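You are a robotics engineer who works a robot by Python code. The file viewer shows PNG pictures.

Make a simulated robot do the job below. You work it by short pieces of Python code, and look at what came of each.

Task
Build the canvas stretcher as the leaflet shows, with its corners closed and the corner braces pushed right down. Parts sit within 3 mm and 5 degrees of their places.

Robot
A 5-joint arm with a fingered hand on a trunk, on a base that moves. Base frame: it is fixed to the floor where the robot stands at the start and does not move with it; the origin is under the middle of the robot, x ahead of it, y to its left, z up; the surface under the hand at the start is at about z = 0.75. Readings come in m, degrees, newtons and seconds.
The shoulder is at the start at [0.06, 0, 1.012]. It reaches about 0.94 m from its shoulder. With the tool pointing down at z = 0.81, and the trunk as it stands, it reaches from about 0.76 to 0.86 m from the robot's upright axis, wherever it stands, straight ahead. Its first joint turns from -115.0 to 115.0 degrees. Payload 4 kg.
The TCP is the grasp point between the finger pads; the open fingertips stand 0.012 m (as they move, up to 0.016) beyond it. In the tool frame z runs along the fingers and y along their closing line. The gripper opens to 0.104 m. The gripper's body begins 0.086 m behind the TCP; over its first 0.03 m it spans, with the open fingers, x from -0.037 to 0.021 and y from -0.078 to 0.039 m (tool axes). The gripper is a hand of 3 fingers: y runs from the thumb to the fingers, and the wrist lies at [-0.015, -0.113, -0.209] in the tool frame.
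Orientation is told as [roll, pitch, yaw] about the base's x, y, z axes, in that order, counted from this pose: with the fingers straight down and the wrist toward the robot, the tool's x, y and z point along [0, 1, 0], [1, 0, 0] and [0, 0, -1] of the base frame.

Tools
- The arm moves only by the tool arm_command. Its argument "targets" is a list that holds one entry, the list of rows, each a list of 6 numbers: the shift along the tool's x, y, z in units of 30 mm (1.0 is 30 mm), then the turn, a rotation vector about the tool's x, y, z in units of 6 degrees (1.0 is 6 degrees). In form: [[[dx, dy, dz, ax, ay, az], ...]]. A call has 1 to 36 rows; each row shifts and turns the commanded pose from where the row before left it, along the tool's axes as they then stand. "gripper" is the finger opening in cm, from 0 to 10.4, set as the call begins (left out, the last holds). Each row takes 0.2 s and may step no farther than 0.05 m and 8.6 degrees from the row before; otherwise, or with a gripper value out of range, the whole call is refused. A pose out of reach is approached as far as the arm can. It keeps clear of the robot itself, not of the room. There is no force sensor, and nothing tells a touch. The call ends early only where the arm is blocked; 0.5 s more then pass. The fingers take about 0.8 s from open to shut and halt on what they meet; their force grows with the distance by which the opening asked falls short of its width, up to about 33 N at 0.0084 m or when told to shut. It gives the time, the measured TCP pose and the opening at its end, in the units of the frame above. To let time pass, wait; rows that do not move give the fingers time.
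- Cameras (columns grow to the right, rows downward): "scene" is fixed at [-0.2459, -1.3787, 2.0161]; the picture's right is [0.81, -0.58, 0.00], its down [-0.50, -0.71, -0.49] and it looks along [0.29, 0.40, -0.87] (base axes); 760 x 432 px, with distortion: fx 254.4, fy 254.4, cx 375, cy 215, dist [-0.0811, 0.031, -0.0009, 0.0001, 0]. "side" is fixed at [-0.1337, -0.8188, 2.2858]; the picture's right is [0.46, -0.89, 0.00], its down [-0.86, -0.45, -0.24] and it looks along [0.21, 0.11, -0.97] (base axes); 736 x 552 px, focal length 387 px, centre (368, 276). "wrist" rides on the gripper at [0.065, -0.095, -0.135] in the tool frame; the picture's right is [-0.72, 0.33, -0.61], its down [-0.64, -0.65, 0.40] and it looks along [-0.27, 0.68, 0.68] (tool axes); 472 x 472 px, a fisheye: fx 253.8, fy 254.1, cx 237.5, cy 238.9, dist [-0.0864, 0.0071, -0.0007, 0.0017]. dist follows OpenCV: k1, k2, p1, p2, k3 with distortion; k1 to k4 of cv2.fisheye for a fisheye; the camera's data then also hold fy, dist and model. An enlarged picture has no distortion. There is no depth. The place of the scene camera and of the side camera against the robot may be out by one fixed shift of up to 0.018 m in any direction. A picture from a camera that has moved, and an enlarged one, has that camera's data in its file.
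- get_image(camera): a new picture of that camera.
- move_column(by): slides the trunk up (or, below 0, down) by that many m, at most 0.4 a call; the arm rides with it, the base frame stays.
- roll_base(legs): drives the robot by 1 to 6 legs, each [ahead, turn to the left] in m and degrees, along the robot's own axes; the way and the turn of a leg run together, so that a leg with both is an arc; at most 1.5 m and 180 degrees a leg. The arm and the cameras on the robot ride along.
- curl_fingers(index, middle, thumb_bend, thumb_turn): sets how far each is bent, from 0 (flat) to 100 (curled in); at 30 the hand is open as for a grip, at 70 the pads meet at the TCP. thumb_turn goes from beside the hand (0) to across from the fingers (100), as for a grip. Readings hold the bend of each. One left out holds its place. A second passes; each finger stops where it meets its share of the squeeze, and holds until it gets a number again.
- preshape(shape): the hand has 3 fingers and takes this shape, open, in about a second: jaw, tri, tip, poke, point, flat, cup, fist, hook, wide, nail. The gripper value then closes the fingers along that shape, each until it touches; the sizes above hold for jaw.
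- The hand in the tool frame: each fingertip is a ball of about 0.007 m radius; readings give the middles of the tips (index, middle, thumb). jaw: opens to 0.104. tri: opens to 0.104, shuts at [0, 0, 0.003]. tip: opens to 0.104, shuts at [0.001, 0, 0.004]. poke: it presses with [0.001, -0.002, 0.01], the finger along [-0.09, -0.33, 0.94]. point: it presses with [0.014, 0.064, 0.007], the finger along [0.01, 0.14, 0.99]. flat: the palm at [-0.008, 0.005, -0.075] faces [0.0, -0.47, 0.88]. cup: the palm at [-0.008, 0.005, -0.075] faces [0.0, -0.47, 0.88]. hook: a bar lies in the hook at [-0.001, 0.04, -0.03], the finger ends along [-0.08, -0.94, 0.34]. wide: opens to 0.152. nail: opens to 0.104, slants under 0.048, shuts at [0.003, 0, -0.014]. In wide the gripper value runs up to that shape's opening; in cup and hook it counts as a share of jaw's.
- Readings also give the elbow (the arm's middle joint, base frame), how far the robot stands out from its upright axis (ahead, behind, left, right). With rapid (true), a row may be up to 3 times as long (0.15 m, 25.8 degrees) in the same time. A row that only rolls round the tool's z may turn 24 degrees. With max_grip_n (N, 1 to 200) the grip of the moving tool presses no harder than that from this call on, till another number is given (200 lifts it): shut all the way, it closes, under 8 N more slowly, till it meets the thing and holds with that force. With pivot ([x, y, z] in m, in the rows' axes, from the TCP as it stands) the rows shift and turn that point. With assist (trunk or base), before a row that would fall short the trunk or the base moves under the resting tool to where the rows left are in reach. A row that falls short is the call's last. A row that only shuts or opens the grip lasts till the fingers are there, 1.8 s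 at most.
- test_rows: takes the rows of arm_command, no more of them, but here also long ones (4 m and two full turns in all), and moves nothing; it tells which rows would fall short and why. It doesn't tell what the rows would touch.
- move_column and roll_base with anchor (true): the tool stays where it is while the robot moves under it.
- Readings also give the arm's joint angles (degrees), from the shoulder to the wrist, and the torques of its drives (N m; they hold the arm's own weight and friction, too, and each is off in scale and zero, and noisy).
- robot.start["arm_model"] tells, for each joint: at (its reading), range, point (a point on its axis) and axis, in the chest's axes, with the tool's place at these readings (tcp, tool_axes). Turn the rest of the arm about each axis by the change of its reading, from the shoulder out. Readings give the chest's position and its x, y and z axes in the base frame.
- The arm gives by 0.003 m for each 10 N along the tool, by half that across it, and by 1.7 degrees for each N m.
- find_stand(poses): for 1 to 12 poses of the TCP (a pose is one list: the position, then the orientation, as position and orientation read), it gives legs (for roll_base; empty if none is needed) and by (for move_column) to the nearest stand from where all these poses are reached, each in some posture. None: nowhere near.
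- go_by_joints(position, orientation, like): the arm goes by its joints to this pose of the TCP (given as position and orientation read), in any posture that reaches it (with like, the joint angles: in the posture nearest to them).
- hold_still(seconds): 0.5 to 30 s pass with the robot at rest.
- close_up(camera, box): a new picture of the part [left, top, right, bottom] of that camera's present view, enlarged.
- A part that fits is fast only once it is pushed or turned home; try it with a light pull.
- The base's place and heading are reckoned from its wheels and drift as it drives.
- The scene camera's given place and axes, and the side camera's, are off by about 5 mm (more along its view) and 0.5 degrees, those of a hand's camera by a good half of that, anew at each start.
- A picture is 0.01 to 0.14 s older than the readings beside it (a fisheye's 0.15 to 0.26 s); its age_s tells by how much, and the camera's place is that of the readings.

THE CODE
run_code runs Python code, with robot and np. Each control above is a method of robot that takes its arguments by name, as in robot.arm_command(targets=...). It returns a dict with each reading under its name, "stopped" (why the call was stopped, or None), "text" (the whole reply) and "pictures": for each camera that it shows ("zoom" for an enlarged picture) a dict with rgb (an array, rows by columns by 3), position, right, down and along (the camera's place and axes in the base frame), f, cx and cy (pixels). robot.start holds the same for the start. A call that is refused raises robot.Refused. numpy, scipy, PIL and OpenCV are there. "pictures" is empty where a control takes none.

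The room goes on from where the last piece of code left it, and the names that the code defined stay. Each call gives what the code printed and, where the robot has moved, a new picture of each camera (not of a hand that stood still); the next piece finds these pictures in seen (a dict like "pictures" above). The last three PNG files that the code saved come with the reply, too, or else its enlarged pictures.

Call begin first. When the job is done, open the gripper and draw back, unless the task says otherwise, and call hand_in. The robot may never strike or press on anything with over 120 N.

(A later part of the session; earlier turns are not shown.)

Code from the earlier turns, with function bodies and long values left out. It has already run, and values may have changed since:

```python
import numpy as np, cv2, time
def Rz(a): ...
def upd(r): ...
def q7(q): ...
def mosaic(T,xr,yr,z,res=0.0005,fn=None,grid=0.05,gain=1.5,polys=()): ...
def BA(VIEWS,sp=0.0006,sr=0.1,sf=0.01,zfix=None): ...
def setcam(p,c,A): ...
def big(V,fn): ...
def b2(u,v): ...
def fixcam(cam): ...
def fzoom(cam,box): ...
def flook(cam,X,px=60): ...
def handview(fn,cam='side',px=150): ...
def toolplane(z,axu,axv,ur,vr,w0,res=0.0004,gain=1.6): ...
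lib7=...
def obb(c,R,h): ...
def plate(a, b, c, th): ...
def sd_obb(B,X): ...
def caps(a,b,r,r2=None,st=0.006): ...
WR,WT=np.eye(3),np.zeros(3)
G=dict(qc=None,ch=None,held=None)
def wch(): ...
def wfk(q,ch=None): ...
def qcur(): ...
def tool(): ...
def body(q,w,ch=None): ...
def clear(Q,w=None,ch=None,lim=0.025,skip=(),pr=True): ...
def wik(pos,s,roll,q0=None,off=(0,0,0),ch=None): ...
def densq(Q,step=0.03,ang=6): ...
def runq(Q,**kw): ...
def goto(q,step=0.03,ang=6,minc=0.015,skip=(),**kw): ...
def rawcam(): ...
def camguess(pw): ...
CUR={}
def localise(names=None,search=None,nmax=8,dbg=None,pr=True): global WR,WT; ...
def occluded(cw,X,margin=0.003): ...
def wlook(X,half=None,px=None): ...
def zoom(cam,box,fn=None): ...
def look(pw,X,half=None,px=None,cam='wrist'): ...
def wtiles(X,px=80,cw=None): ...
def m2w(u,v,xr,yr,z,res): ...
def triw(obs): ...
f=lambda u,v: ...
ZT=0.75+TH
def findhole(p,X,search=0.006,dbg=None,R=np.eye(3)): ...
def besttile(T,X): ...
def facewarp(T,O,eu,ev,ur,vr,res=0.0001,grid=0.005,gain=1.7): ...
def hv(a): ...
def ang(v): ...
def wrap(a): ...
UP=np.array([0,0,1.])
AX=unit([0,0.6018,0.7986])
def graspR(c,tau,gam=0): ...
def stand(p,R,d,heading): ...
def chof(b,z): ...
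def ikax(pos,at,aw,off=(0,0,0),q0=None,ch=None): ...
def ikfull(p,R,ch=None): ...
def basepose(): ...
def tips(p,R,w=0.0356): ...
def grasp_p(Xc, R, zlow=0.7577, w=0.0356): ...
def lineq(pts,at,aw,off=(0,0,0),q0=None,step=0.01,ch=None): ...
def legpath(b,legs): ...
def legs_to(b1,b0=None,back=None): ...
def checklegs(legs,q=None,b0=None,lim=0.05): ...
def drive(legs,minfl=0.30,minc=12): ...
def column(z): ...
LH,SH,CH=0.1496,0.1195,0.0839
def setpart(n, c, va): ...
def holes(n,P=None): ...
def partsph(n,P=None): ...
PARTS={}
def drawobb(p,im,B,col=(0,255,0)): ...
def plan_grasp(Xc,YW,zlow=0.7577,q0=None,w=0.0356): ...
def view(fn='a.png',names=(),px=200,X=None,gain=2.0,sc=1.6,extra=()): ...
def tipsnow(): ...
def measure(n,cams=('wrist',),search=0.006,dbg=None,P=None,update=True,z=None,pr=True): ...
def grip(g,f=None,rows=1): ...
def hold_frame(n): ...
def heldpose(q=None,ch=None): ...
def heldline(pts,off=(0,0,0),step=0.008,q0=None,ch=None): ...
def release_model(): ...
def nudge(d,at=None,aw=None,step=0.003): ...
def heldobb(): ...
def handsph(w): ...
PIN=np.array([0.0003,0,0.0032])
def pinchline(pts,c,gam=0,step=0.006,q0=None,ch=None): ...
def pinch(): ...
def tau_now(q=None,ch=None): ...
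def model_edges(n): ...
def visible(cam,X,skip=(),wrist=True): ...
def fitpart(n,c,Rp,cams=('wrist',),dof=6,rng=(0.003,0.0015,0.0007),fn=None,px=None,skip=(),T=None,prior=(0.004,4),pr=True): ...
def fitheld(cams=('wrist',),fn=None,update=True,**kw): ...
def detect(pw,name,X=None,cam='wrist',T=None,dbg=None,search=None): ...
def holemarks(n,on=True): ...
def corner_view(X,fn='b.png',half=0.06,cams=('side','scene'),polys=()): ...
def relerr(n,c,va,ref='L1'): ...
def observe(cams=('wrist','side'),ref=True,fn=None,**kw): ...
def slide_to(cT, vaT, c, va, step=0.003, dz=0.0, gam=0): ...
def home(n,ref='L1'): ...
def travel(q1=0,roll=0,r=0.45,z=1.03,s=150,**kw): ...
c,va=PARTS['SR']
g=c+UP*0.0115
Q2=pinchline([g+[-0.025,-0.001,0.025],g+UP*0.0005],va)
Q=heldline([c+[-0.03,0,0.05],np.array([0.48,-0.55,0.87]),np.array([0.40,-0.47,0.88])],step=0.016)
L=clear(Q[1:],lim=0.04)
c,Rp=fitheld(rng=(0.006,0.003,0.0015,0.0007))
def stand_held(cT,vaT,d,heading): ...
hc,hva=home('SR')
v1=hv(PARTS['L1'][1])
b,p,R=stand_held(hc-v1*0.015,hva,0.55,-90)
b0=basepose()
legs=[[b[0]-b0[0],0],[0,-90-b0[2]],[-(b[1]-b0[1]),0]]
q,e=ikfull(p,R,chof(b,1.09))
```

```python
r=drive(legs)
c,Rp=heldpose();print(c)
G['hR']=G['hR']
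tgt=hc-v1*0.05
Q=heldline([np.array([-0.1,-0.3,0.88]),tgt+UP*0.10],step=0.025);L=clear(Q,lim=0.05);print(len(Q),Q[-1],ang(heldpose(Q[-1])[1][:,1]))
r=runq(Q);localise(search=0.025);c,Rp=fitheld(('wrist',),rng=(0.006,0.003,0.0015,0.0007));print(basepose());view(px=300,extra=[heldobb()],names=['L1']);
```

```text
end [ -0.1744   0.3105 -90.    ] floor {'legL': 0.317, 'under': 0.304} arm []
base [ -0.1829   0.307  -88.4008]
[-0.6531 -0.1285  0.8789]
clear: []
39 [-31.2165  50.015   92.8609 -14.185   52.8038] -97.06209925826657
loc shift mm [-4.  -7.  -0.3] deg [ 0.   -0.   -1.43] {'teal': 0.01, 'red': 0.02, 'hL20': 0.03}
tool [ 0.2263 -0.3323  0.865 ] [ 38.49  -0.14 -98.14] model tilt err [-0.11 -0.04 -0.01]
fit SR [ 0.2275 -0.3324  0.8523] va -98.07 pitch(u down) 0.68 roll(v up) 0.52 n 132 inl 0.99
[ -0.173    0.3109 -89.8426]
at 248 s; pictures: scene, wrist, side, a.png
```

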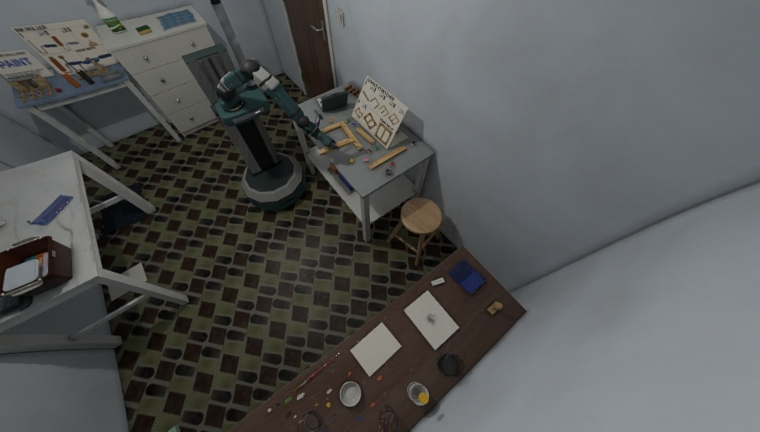

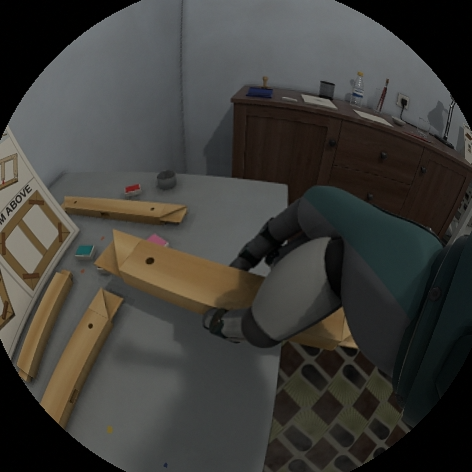

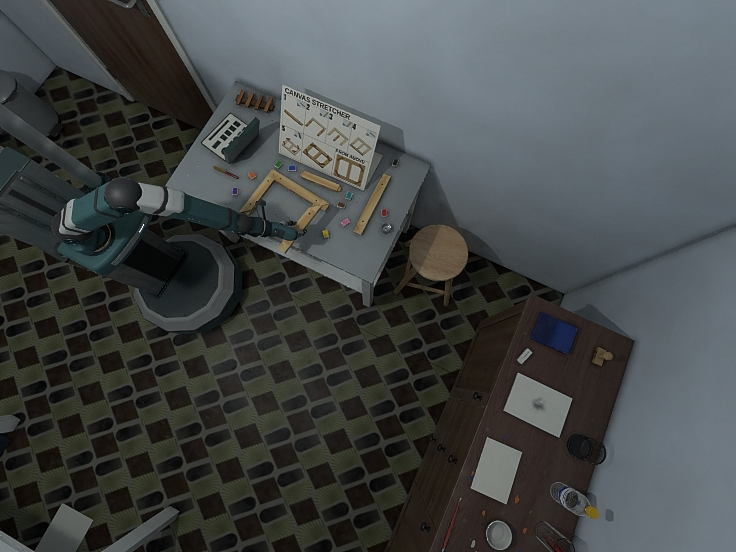

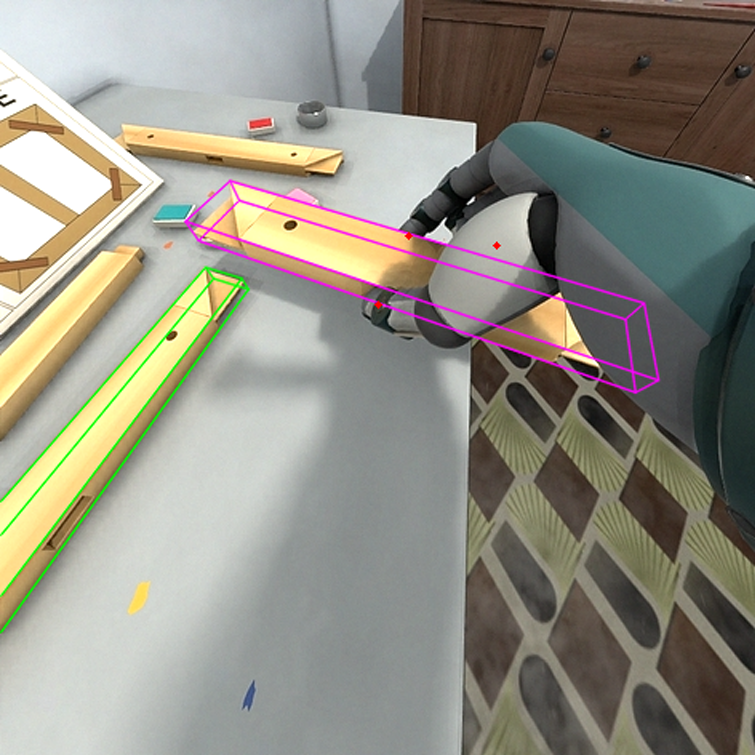

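```python
src=lib7[lib7.index('def localise'):lib7.index('def occluded')]
src=src.replace("    for n in names:\n        cw=setcam","    if search: names=[n for n in names if LM[n]['kind']=='pan']+['*']+names\n    second=not search\n    for n in names:\n        if n=='*': second=True;continue\n        if (not second and len(obs)>=2) or n in [o['name'] for o in obs]: continue\n        cw=setcam")
src=src.replace("        if len(obs)<2 and search and LM[n]['kind']!='pan': continue\n","")
src=src.replace("search=search if len(obs)<2 else None","search=search if len(obs)<2 and LM[n]['kind']=='pan' else None")
exec(src);open('lib7b.py','w').write(src)
def drive(legs,minfl=0.30,minc=12):
    global WR,WT
    f,a=checklegs(legs)
    if f<minfl or a<minc: raise Exception('too close')
    e=legpath(basepose(),legs)[-1]
    r=upd(robot.roll_base(legs=legs));G['ch']=None;G['qc']=None;b=basepose()
    if not r.get('stopped') and np.linalg.norm(b[:2]-e[:2])<0.05:
        dR=Rz(wrap(e[2]-b[2]));WR=dR@WR;WT=dR@(WT-np.r_[b[:2],0])+np.r_[e[:2],0]
    print('odometry',b,'taken',basepose());return r
G['hR']=tool()[1].T@Rz(ang(Rp[:,1])-90)
Q=heldline([tgt+UP*0.03,tgt+UP*0.008],step=0.008);clear(Q);r=runq(Q)
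c,va=observe(('wrist','side'),ref=True);print(CUR['n'])
G['hR']=tool()[1].T@Rz(va-90)
Q=heldline([tgt+UP*-0.0003],step=0.003);r=runq(Q)
c,va=observe();relerr('SR',c,va);corner_view([0.37,-0.34,ZT])
```

```text
clear: [(7.2, 'table', 'held', 13), (10.3, 'table', 'thumb', 13), (11.1, 'table', 'index', 13), (13.7, 'L1', 'held', 12)]
fit SR [ 0.2344 -0.327   0.7563] va -97.33 pitch(u down) 1.05 roll(v up) 0.82 n 308 inl 1.00
  L1 (array([ 0.3977, -0.2087,  0.75  ]), -5.514232536596921)
5
fit SR [ 0.2331 -0.3249  0.7499] va -97.31 pitch(u down) 0.07 roll(v up) 0.53 n 310 inl 0.95
  L1 (array([ 0.3977, -0.2087,  0.75  ]), -5.509566451541957)
  SR gap 50.74  lat(+right) centre -0.57 tip 3.19 tail -4.32  yaw -1.80
at 253 s; pictures: scene, wrist, side, b.png
```

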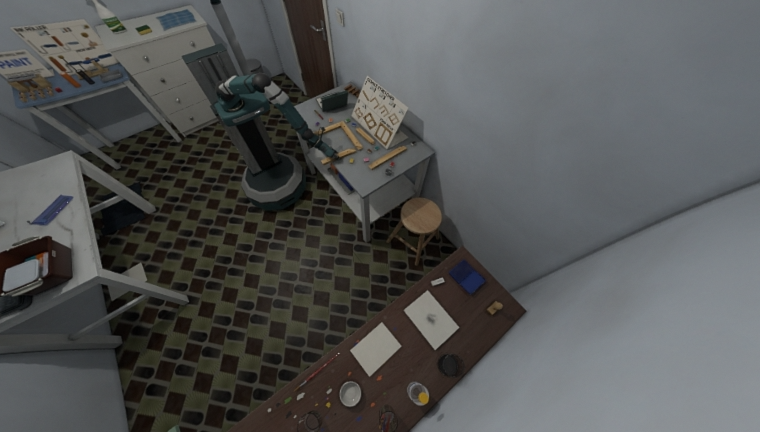

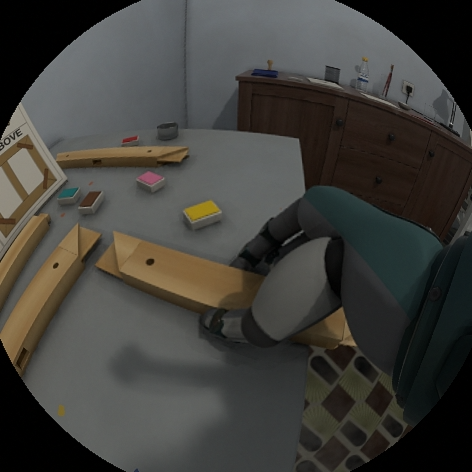

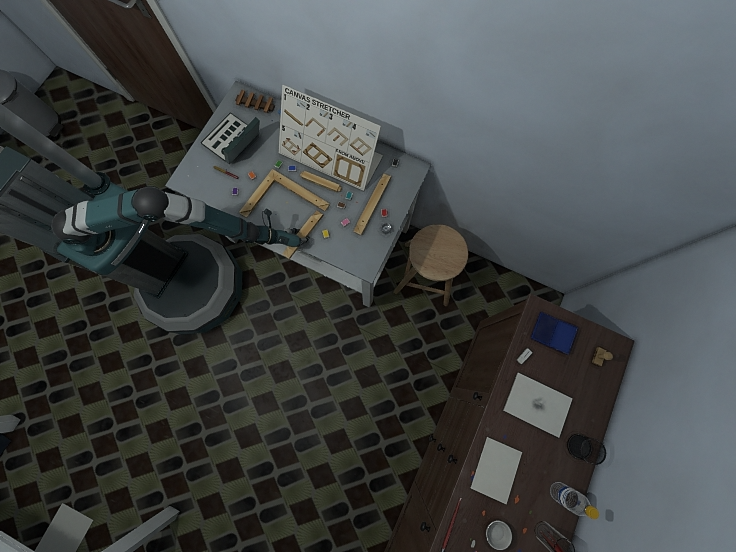

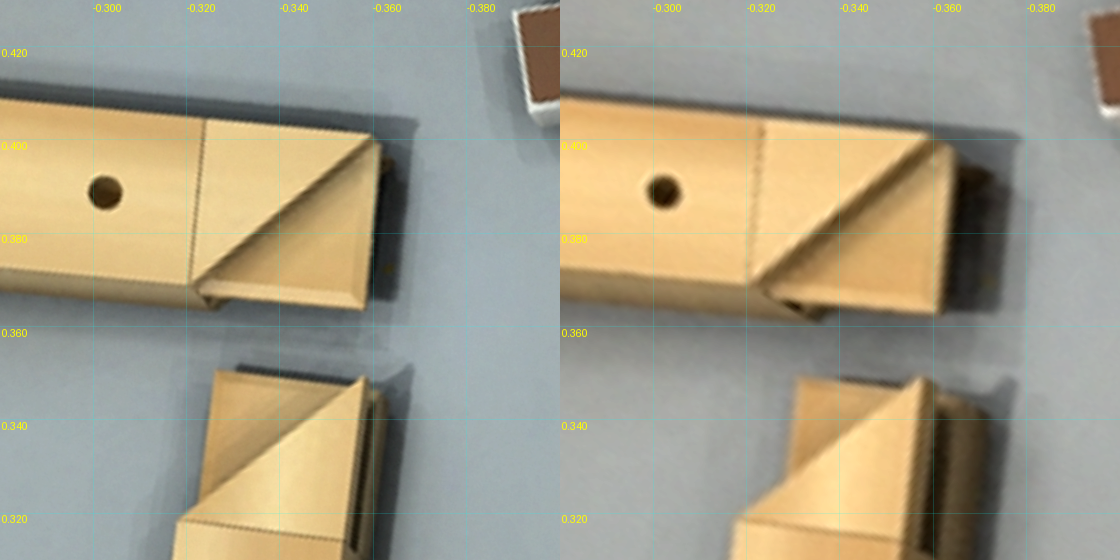

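```python
grip(0,6)
c,va=observe(ref=False)
for gap,lat in((0.039,0.001),(0.027,0.001),(0.013,0.0009),(0.004,0.0007)):
    hc,hva=home('SR');u1=hv(PARTS['L1'][1]-90);v1=hv(PARTS['L1'][1]);old=PARTS['L1']
    slide_to(hc-v1*gap+u1*lat,hva,c,va,step=0.002,dz=-float(np.clip(c[2]-0.7499,0,0.001)))
    c,va=observe(skip=('L1',));g_,l_,y_=relerr('SR',c,va)
    if np.linalg.norm(PARTS['L1'][0]-old[0])>0.0007: print('L1 moved');break
    if gap>0.036 and l_-np.radians(y_)*SH<-0.0002: print('tip inward');break
corner_view([0.37,-0.34,ZT],half=0.045)
```

```text
grip 0.0308 [[0.0001, 0.0227, 0.0048], [-0.0093, -0.0021, -0.0577], [0.0003, -0.0235, 0.0032]] [58.0, 100.0, 58.0, 100.0]
fit SR [ 0.2332 -0.325   0.7498] va -97.39 pitch(u down) 0.07 roll(v up) 0.41 n 311 inl 0.94
fit SR [ 0.244  -0.3272  0.7504] va -95.83 pitch(u down) 0.07 roll(v up) -0.57 n 312 inl 0.93
  L1 (array([ 0.3977, -0.2088,  0.75  ]), -5.508099430422135)
  SR gap 39.66  lat(+right) centre 0.67 tip 1.34 tail -0.01  yaw -0.32
fit SR [ 0.257  -0.3292  0.7499] va -95.29 pitch(u down) 0.03 roll(v up) 0.52 n 311 inl 0.94
  L1 (array([ 0.3977, -0.2088,  0.75  ]), -5.505149531225072)
  SR gap 26.54  lat(+right) centre 1.38 tip 0.94 tail 1.83  yaw 0.21
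fit SR [ 0.27   -0.3299  0.75  ] va -95.41 pitch(u down) 0.07 roll(v up) 0.44 n 307 inl 0.95
  L1 (array([ 0.3977, -0.2088,  0.75  ]), -5.513244766263455)
  SR gap 13.47  lat(+right) centre 0.81 tip 0.61 tail 1.02  yaw 0.10
fit SR [ 0.2789 -0.3302  0.7506] va -95.03 pitch(u down) -0.14 roll(v up) 0.13 n 305 inl 0.99
  L1 (array([ 0.398 , -0.2083,  0.75  ]), -5.400803424221664)
  SR gap 5.11  lat(+right) centre 0.63 tip -0.14 tail 1.40  yaw 0.37
at 263 s; pictures: scene, wrist, side, b.png
```

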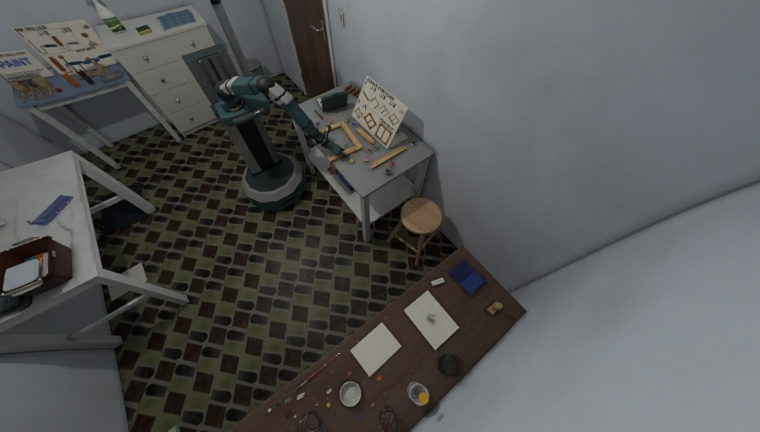

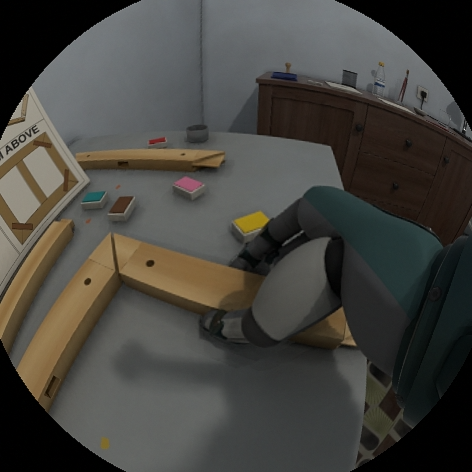

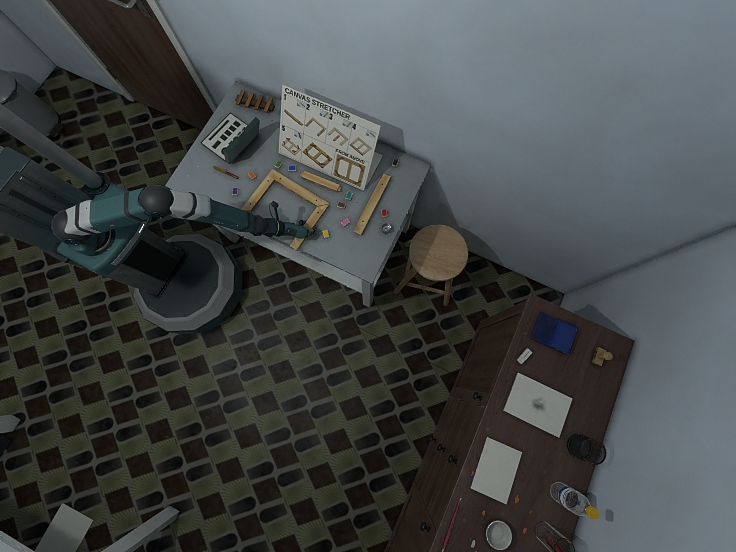

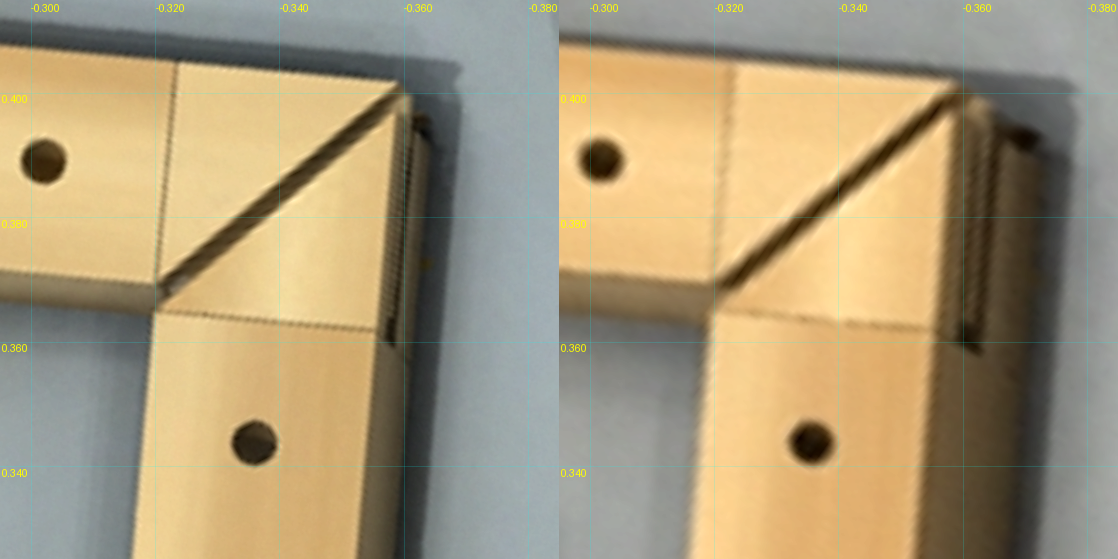

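```python
hc,hva=home('SR');u1=hv(PARTS['L1'][1]-90);v1=hv(PARTS['L1'][1])
slide_to(hc-v1*0.004+u1*0.0008,hva,c,va,step=0.001,dz=-0.0008)
c,va=observe(skip=('L1',));g_,l_,y_=relerr('SR',c,va)
hc,hva=home('SR')
slide_to(hc+v1*0.0002+u1*0.0006,hva,c,va,step=0.001)
c,va=observe(skip=('L1',));g_,l_,y_=relerr('SR',c,va)
corner_view([0.37,-0.34,ZT],half=0.045)
```

```text
fit SR [ 0.2806 -0.3309  0.7501] va -95.24 pitch(u down) 0.00 roll(v up) 0.67 n 306 inl 0.92
  L1 (array([ 0.398 , -0.2082,  0.75  ]), -5.4146264573527105)
  SR gap 3.37  lat(+right) centre 1.22 tip 0.85 tail 1.59  yaw 0.18
fit SR [ 0.2844 -0.3304  0.7496] va -95.49 pitch(u down) 0.15 roll(v up) 0.59 n 303 inl 0.93
  L1 (array([ 0.3981, -0.2082,  0.75  ]), -5.351913258975628)
  SR gap -0.19  lat(+right) centre 0.31 tip 0.60 tail 0.02  yaw -0.14
at 266 s; pictures: scene, wrist, side, b.png
```

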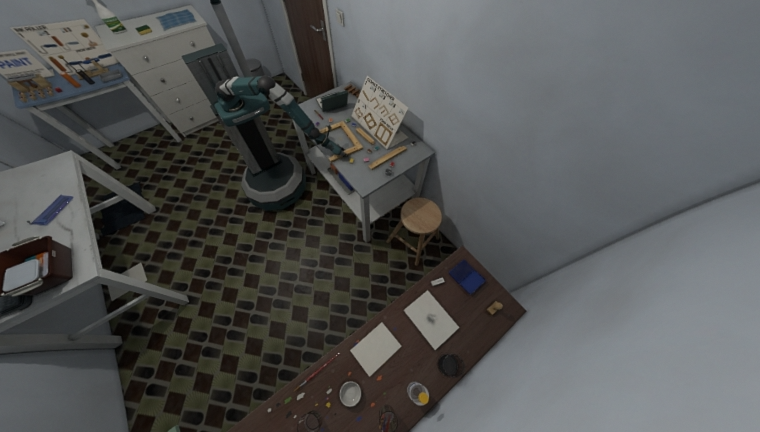

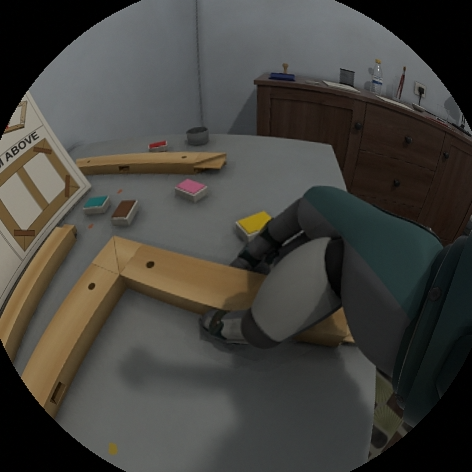

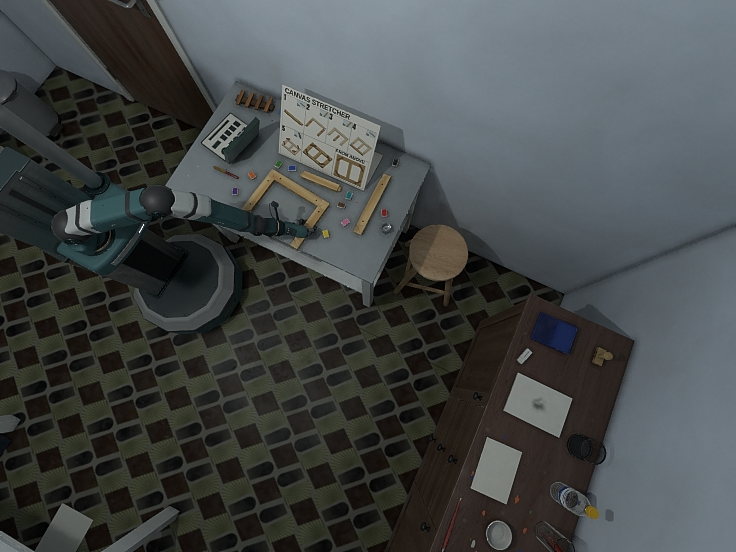

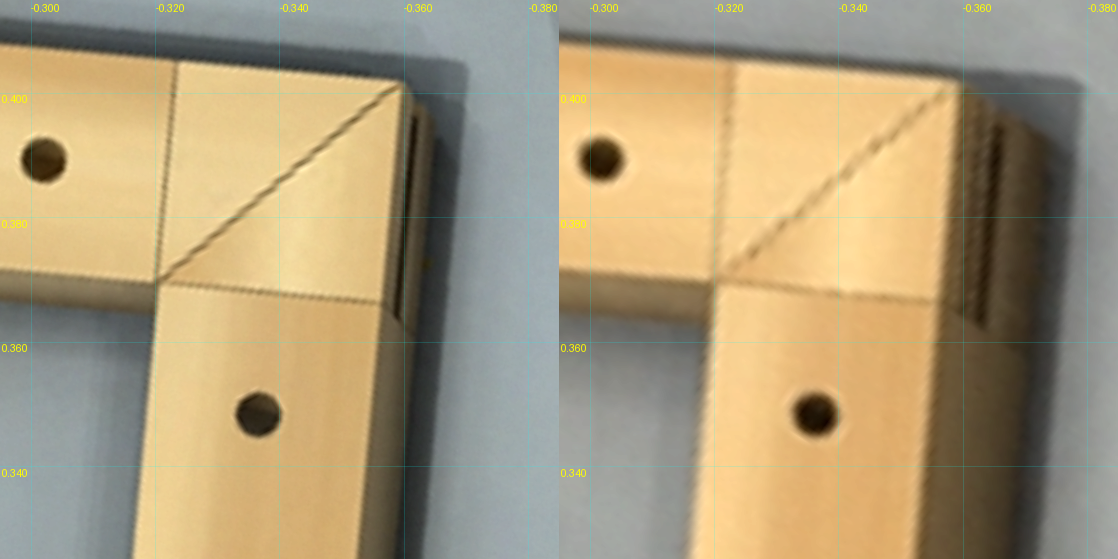

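```python
grip(4.8);G['held']=None;setpart('SR',c,va)
p0=pinch();Q=pinchline([p0+[0,0,0.03],p0+[-0.0,0.0,0.2]],ang(tool()[1][:,1]),step=0.015);clear(Q,w=0.048)
r=runq(Q);grip(4.2)
def frame_report(names=('SL','SR'),cams=('side','scene')):
    measure('L1',cams=cams,pr=False);print('L1',PARTS['L1']);holemarks('L1')
    for n in names:
        if n=='CB':
            c,Rp,T=fitpart('CB',PARTS[n][0],Rz(PARTS[n][1]-90),cams,dof=3,pr=False,skip=('L1','L2'));setpart(n,c,ang(Rp[:,1]))
        else:
            o=measure(n,cams=cams,pr=False);holemarks(n)
            if any(k is None for k in o): print(n,'not both holes seen')
        relerr(n,*PARTS[n])
c,va=PARTS['CB']
for tau,d in[(-30,0.62),(-34,0.62),(-38,0.62)]:
    R=graspR(va,tau,0);p=c+UP*0.0115-R@PIN;b=stand(p,R,d,0);ch=chof(b,1.09);q,e=ikfull(p,R,ch)
    print(tau,'radial',round(ang(R@AX),1),'base',b,q,e);clear([q],w=0.042,ch=ch,lim=0.03)
travel(q1=0,roll=20,r=0.48,z=1.0,s=140,step=0.035,ang=7)
frame_report()
mosaic([flook('side',[0.32,-0.2,ZT],150)],[0.14,0.54],[-0.44,0.02],ZT,res=0.0005,fn='a.png');
```

```text
grip 0.0436 [[0.0002, 0.0292, 0.0047], [-0.0093, -0.0034, -0.0489], [0.0013, -0.0276, 0.0033]] [53.0, 94.0, 54.0, 100.0]
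clear: [(2.0, 'table', 'thumb', 0), (2.7, 'SR', 'middle', 0), (2.8, 'table', 'index', 0), (6.1, 'SR', 'index', 0), (6.3, 'SR', 'thumb', 0), (16.2, 'yellow', 'index', 0), (19.9, 'table', 'middle', 0)]
grip 0.0425 [[0.0001, 0.0274, 0.0037], [-0.0097, -0.0051, -0.0481], [-0.0003, -0.0274, 0.0031]] [54.0, 93.0, 53.0, 100.0]
-30 radial 37.5 base [-0.1797 -0.7776  0.    ] [-37.5256  73.1089  60.0118   0.6422  43.8168] 8.325889280399176e-05
clear: [(3.5, 'table', 'thumb', 0), (4.2, 'table', 'index', 0), (5.0, 'CB', 'index', 0), (5.0, 'CB', 'thumb', 0), (9.5, 'leafbase', 'index', 0), (9.6, 'leaflet', 'index', 0), (10.1, 'CB', 'middle', 0), (21.0, 'leaflet', 'middle', 0), (25.7, 'leafbase', 'middle', 0), (27.3, 'L1', 'thumb', 0), (27.3, 'table', 'middle', 0)]
-34 radial 40.5 base [-0.1583 -0.8149  0.    ] [-40.5387  74.3224  59.1304  -1.9896  48.265 ] 8.908651686305911e-05
clear: [(3.5, 'table', 'thumb', 0), (4.3, 'table', 'index', 0), (5.0, 'CB', 'index', 0), (5.0, 'CB', 'thumb', 0), (8.2, 'CB', 'middle', 0), (9.4, 'leafbase', 'index', 0), (9.5, 'leaflet', 'index', 0), (20.0, 'leaflet', 'middle', 0), (23.9, 'leafbase', 'middle', 0), (25.4, 'table', 'middle', 0), (27.3, 'L1', 'thumb', 0)]
-38 radial 43.2 base [-0.1383 -0.8477  0.    ] [-43.2099  75.6798  58.0948  -4.7706  52.3983] 9.44627101200959e-05
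clear: [(3.5, 'table', 'thumb', 0), (4.3, 'table', 'index', 0), (5.0, 'CB', 'index', 0), (5.0, 'CB', 'thumb', 0), (6.1, 'CB', 'middle', 0), (9.3, 'leafbase', 'index', 0), (9.3, 'leaflet', 'index', 0), (18.9, 'leaflet', 'middle', 0), (22.1, 'leafbase', 'middle', 0), (23.3, 'table', 'middle', 0), (27.2, 'L1', 'thumb', 0)]
L1 (array([ 0.3981, -0.2082,  0.75  ]), -5.353012896361776)
  SL gap -0.11  lat(+right) centre -0.36 tip -1.03 tail 0.31  yaw 0.32
  SR gap -0.31  lat(+right) centre 0.12 tip 0.34 tail -0.10  yaw -0.11
at 276 s; pictures: scene, wrist, side, a.png
```

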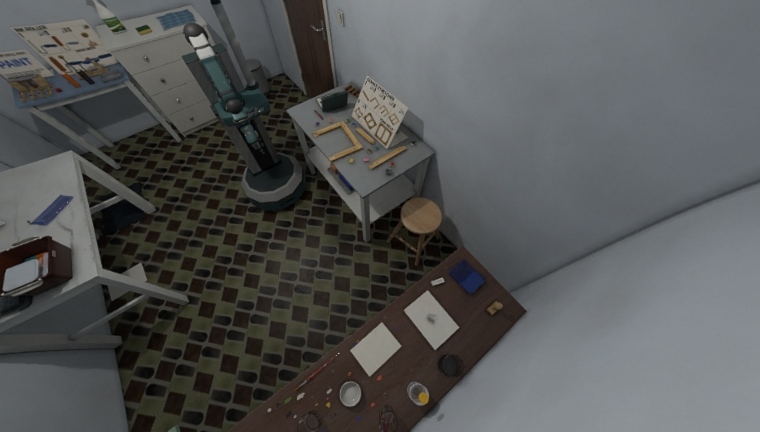

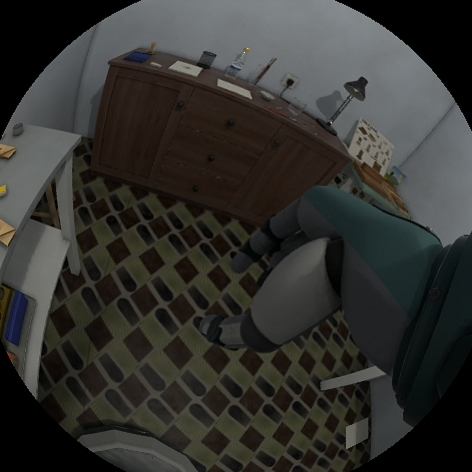

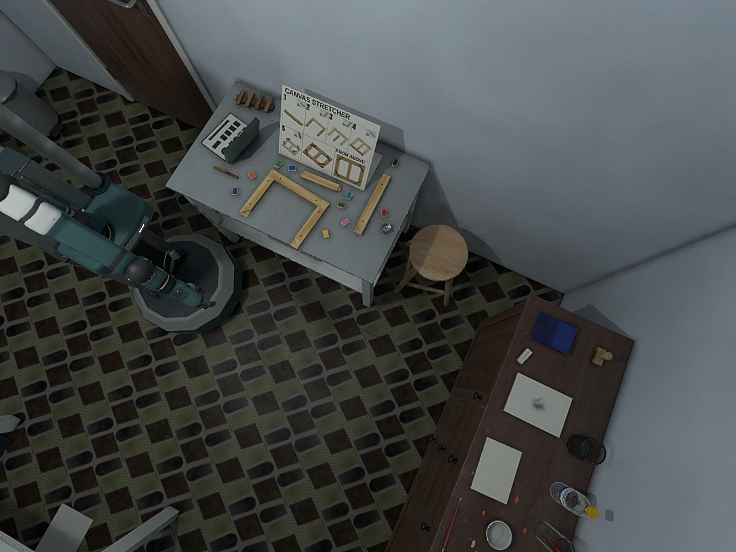

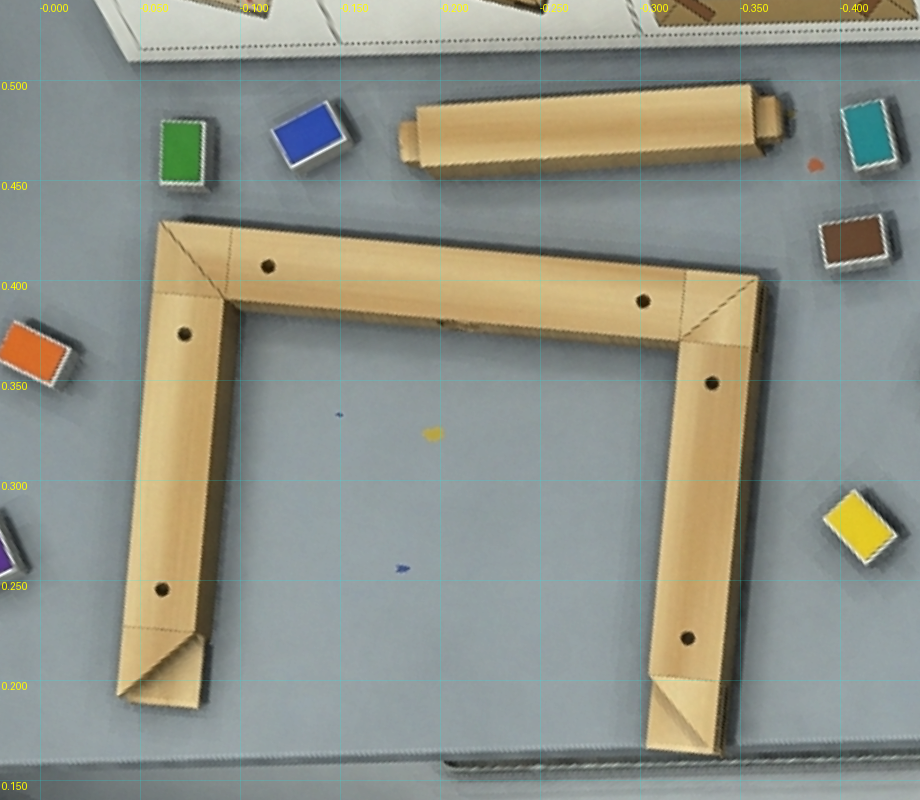

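```python
c,va=PARTS['CB'];R=graspR(va,-34,0);p=c+UP*0.0115-R@PIN;b=stand(p,R,0.61,-30);print(b)
travel(q1=-75,roll=30,r=0.45,z=1.02,s=140,step=0.035,ang=7)
legs=legs_to(b);print(legs)
r=drive(legs)
pre=c+UP*0.0115+[-0.03,-0.06,0.08]
qp,ok=ikax(pre,[0,1,0],R[:,1],off=PIN,q0=np.array([-70,60,70,0,45.]));print(qp,ok,tau_now(qp))
qm,ok=ikax(pre+[-0.06,-0.06,0.1],[0,1,0],R[:,1],off=PIN,q0=qp)
Q1=densq([qcur(),qm],step=0.025,ang=5);clear(Q1,w=0.042,lim=0.08)
r=runq(Q1);localise(search=0.02);print(basepose());view(px=330,names=['CB','L1']);
```

```text
[ -0.1427  -0.7784 -30.    ]
[[0.0, 1.4664683654769988], [1.0896697948969, 0.0], [0.0, 58.4680340359414]]
end [ -0.1427  -0.7784 -30.    ] floor {'legR': 0.34, 'legL': 0.336} arm []
odometry [ -0.1414  -0.7822 -29.3803] taken [ -0.1427  -0.7784 -30.    ]
[-68.5128  53.4449  86.1044  -6.5051  45.2584] True -31.2726414832737
clear: []
loc shift mm [-8.1  1.9 -0.9] deg [ 0.06 -0.07  1.09] {'yellow': 0.3, 'pink': 0.14, 'hSR0': 0.15, 'hSR1': 0.31, 'hL11': 0.24, 'hL21': 0.07, 'sy': 0.34, 'red': 0.04}
tool [ 0.3802 -0.3909  0.9436] [30.26 -0.3   5.04] model tilt err [ 0.1  -0.29  0.07]
[ -0.1422  -0.7845 -28.907 ]
at 291 s; pictures: scene, wrist, side, a.png
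```

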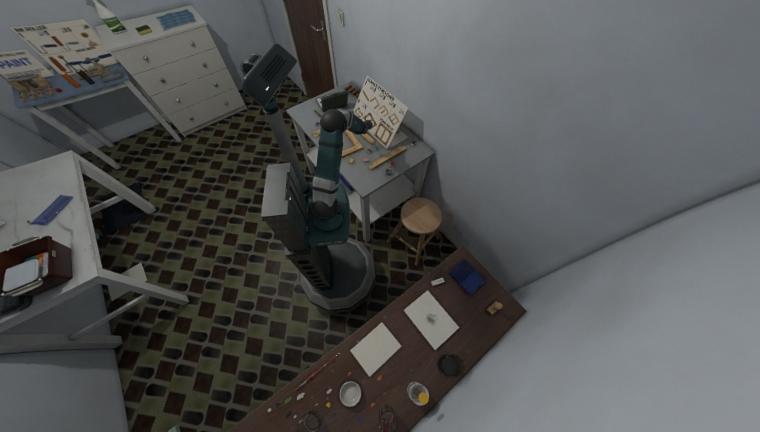

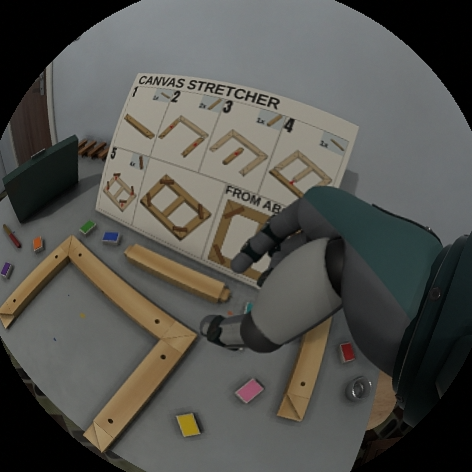

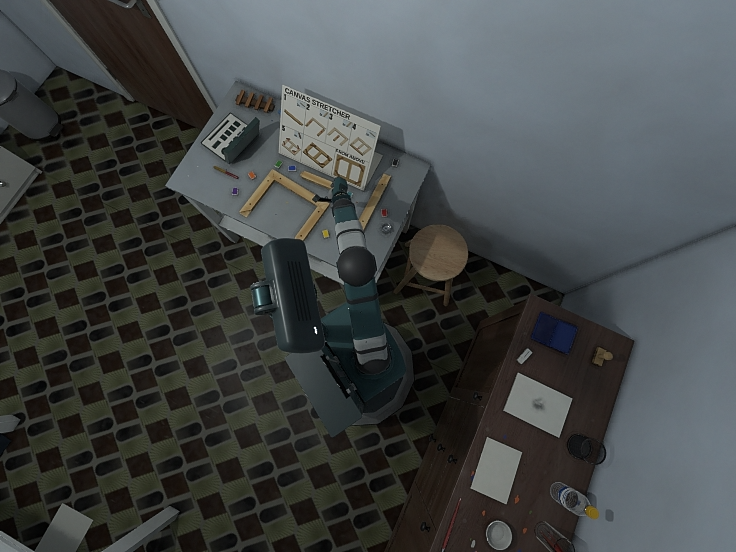

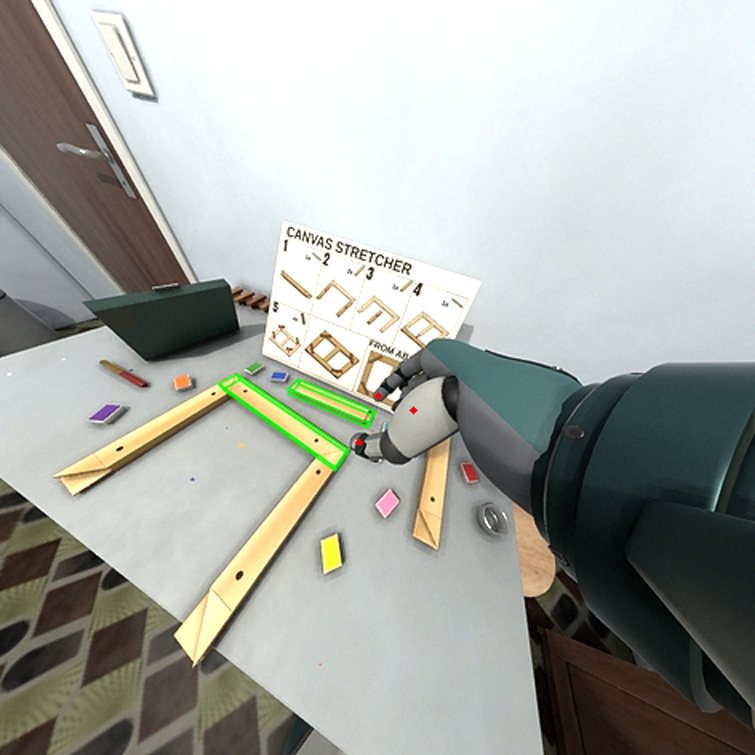

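```python
c,va=PARTS['CB'];g=c+UP*0.0115
Q=pinchline([g+[-0.02,-0.04,0.07],g+[0,-0.015,0.03]],va,step=0.012);L=clear(Q,w=0.042,lim=0.03);assert L[0][0]>5
r=runq(Q);localise(nmax=6)
c,Rp,T=fitpart('CB',c,Rz(va-90),('wrist',),dof=3,fn='b.png');setpart('CB',c,ang(Rp[:,1]));view(px=220,names=['CB']);print(pinch(),tau_now())
```

```text
clear: [(19.0, 'CB', 'index', 18), (19.6, 'CB', 'thumb', 18), (25.1, 'leaflet', 'index', 18)]
loc shift mm [ 2.9 -0.1 -0.2] deg [ 0.13  0.34 -0.02] {'hL11': 0.22, 'brown': 0.22, 'so1': 0.08, 'sy': 0.16, 'sb2': 0.22, 'hL10': 0.2}
tool [ 0.4773 -0.2899  0.7932] [33.31  0.12  4.07] model tilt err [-0.02  0.11  0.21]
fit CB [ 0.4771 -0.2735  0.75  ] va 3.91 pitch(u down) 0.00 roll(v up) 0.00 n 117 inl 0.95
[ 0.4771 -0.2879  0.7906] -33.319698184526686
at 296 s; pictures: scene, wrist, side, b.png, a.png
```

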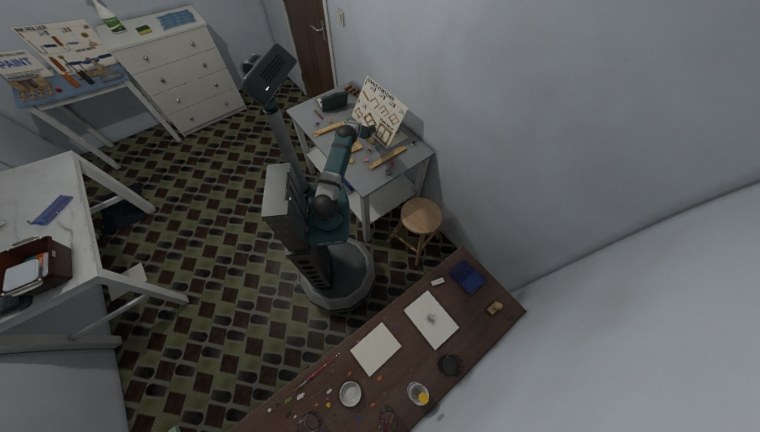

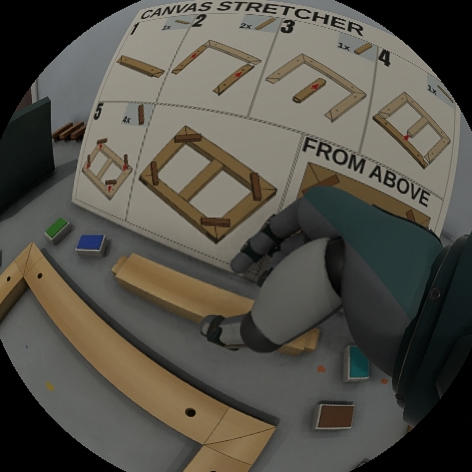

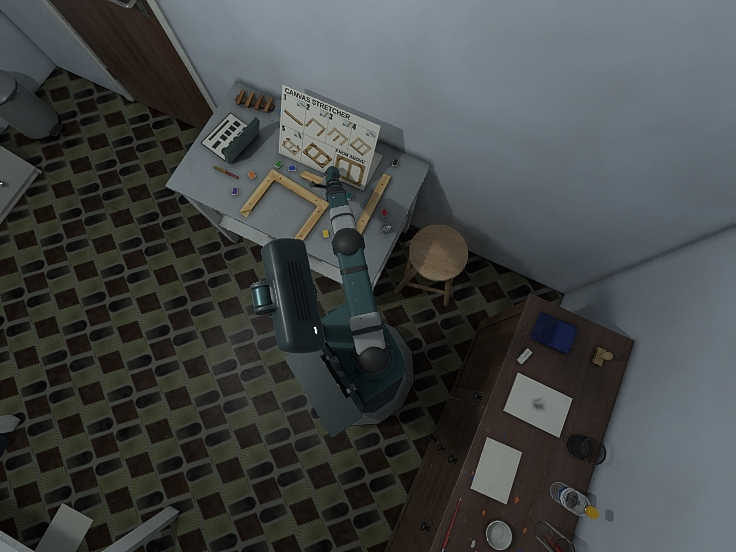

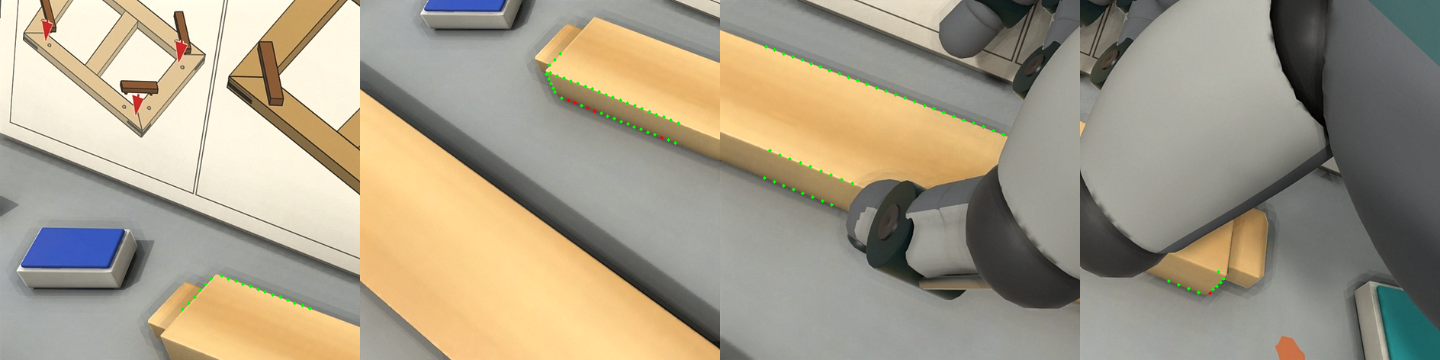

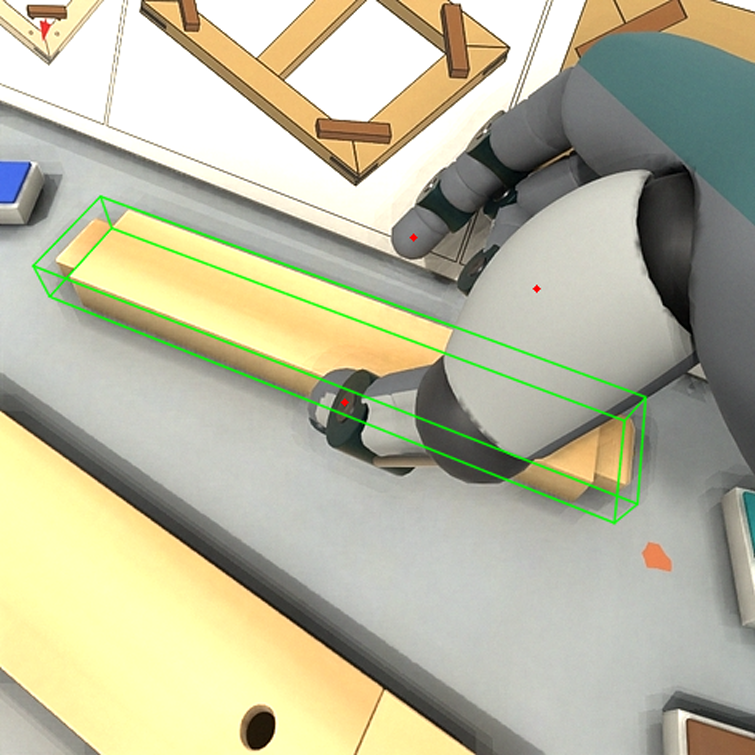

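```python
for n in('L1','SL','SR'): holemarks(n,False)
c,va=PARTS['CB'];g=c+UP*0.0118
Q=pinchline([g],va,step=0.005);L=clear(Q,w=0.042);assert L[0][0]>2
r=runq(Q);localise(nmax=6);print(pinch(),g);print(tipsnow())
c,Rp,T=fitpart('CB',c,Rz(va-90),('wrist',),dof=3);setpart('CB',c,ang(Rp[:,1]))
e=c+UP*0.0118-pinch();print('err',e*1000)
if np.linalg.norm(e)>0.0012: nudge(e)
grip(0,10);localise(pr=False,nmax=5);hold_frame('CB');c,Rp=fitheld()
G['hR']=tool()[1].T@Rz(ang(Rp[:,1])-90)
c,Rp=heldpose();Q=heldline([c+[0,0,0.015]],step=0.004);r=runq(Q);localise(pr=False,nmax=5);c,Rp=fitheld(rng=(0.006,0.003,0.0015,0.0007));view(px=220,extra=[heldobb()]);
print(measure('L1',cams=('wrist','side','scene'),update=False))
```

```text
clear: [(3.8, 'table', 'thumb', 7), (4.6, 'table', 'index', 7), (4.9, 'CB', 'index', 6), (5.0, 'CB', 'thumb', 7), (8.2, 'CB', 'middle', 7), (9.5, 'leafbase', 'index', 7), (9.6, 'leaflet', 'index', 7), (19.9, 'leaflet', 'middle', 7), (23.9, 'leafbase', 'middle', 7)]
loc shift mm [-1.8  0.8 -1. ] deg [ 0.05  0.02 -0.02] {'so1': 0.0, 'blue': 0.04, 'green': 0.05}
tool [ 0.4769 -0.2753  0.7652] [34.51  0.06  3.71] model tilt err [-0.15  0.05  0.04]
[ 0.4768 -0.2732  0.7628] [ 0.4771 -0.2735  0.7618]
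[[ 0.5041 -0.2713  0.7625]
 [ 0.4752 -0.3093  0.799 ]
 [ 0.4484 -0.2756  0.7629]]
fit CB [ 0.477 -0.273  0.75 ] va 4.01 pitch(u down) 0.00 roll(v up) 0.00 n 112 inl 0.96
err [ 0.2446  0.2592 -0.9803]
grip 0.0241 [[-0.0007, 0.0181, 0.005], [-0.0086, -0.003, -0.0501], [0.0005, -0.0217, 0.0032]] [61.0, 96.0, 59.0, 100.0]
fit CB [ 0.4754 -0.2733  0.7501] va 4.37 pitch(u down) 0.39 roll(v up) 0.69 n 112 inl 0.95
fit CB [ 0.4756 -0.2722  0.7641] va 4.01 pitch(u down) -0.16 roll(v up) 1.07 n 112 inl 1.00
L1 [('wrist', array([ 0.4064, -0.1142])), ('side', array([ 0.4067, -0.1144])), ('scene', array([ 0.4069, -0.1143]))]
L1 [('wrist', array([ 0.3888, -0.3017])), ('side', array([ 0.3893, -0.3019])), ('scene', array([ 0.3895, -0.3022]))]
L1 centre [ 0.3979 -0.2081] va -5.33 spacing 188.43
[array([ 0.4067, -0.1143,  0.7677]), array([ 0.3892, -0.3019,  0.7677])]
at 302 s; pictures: scene, wrist, side, a.png
```

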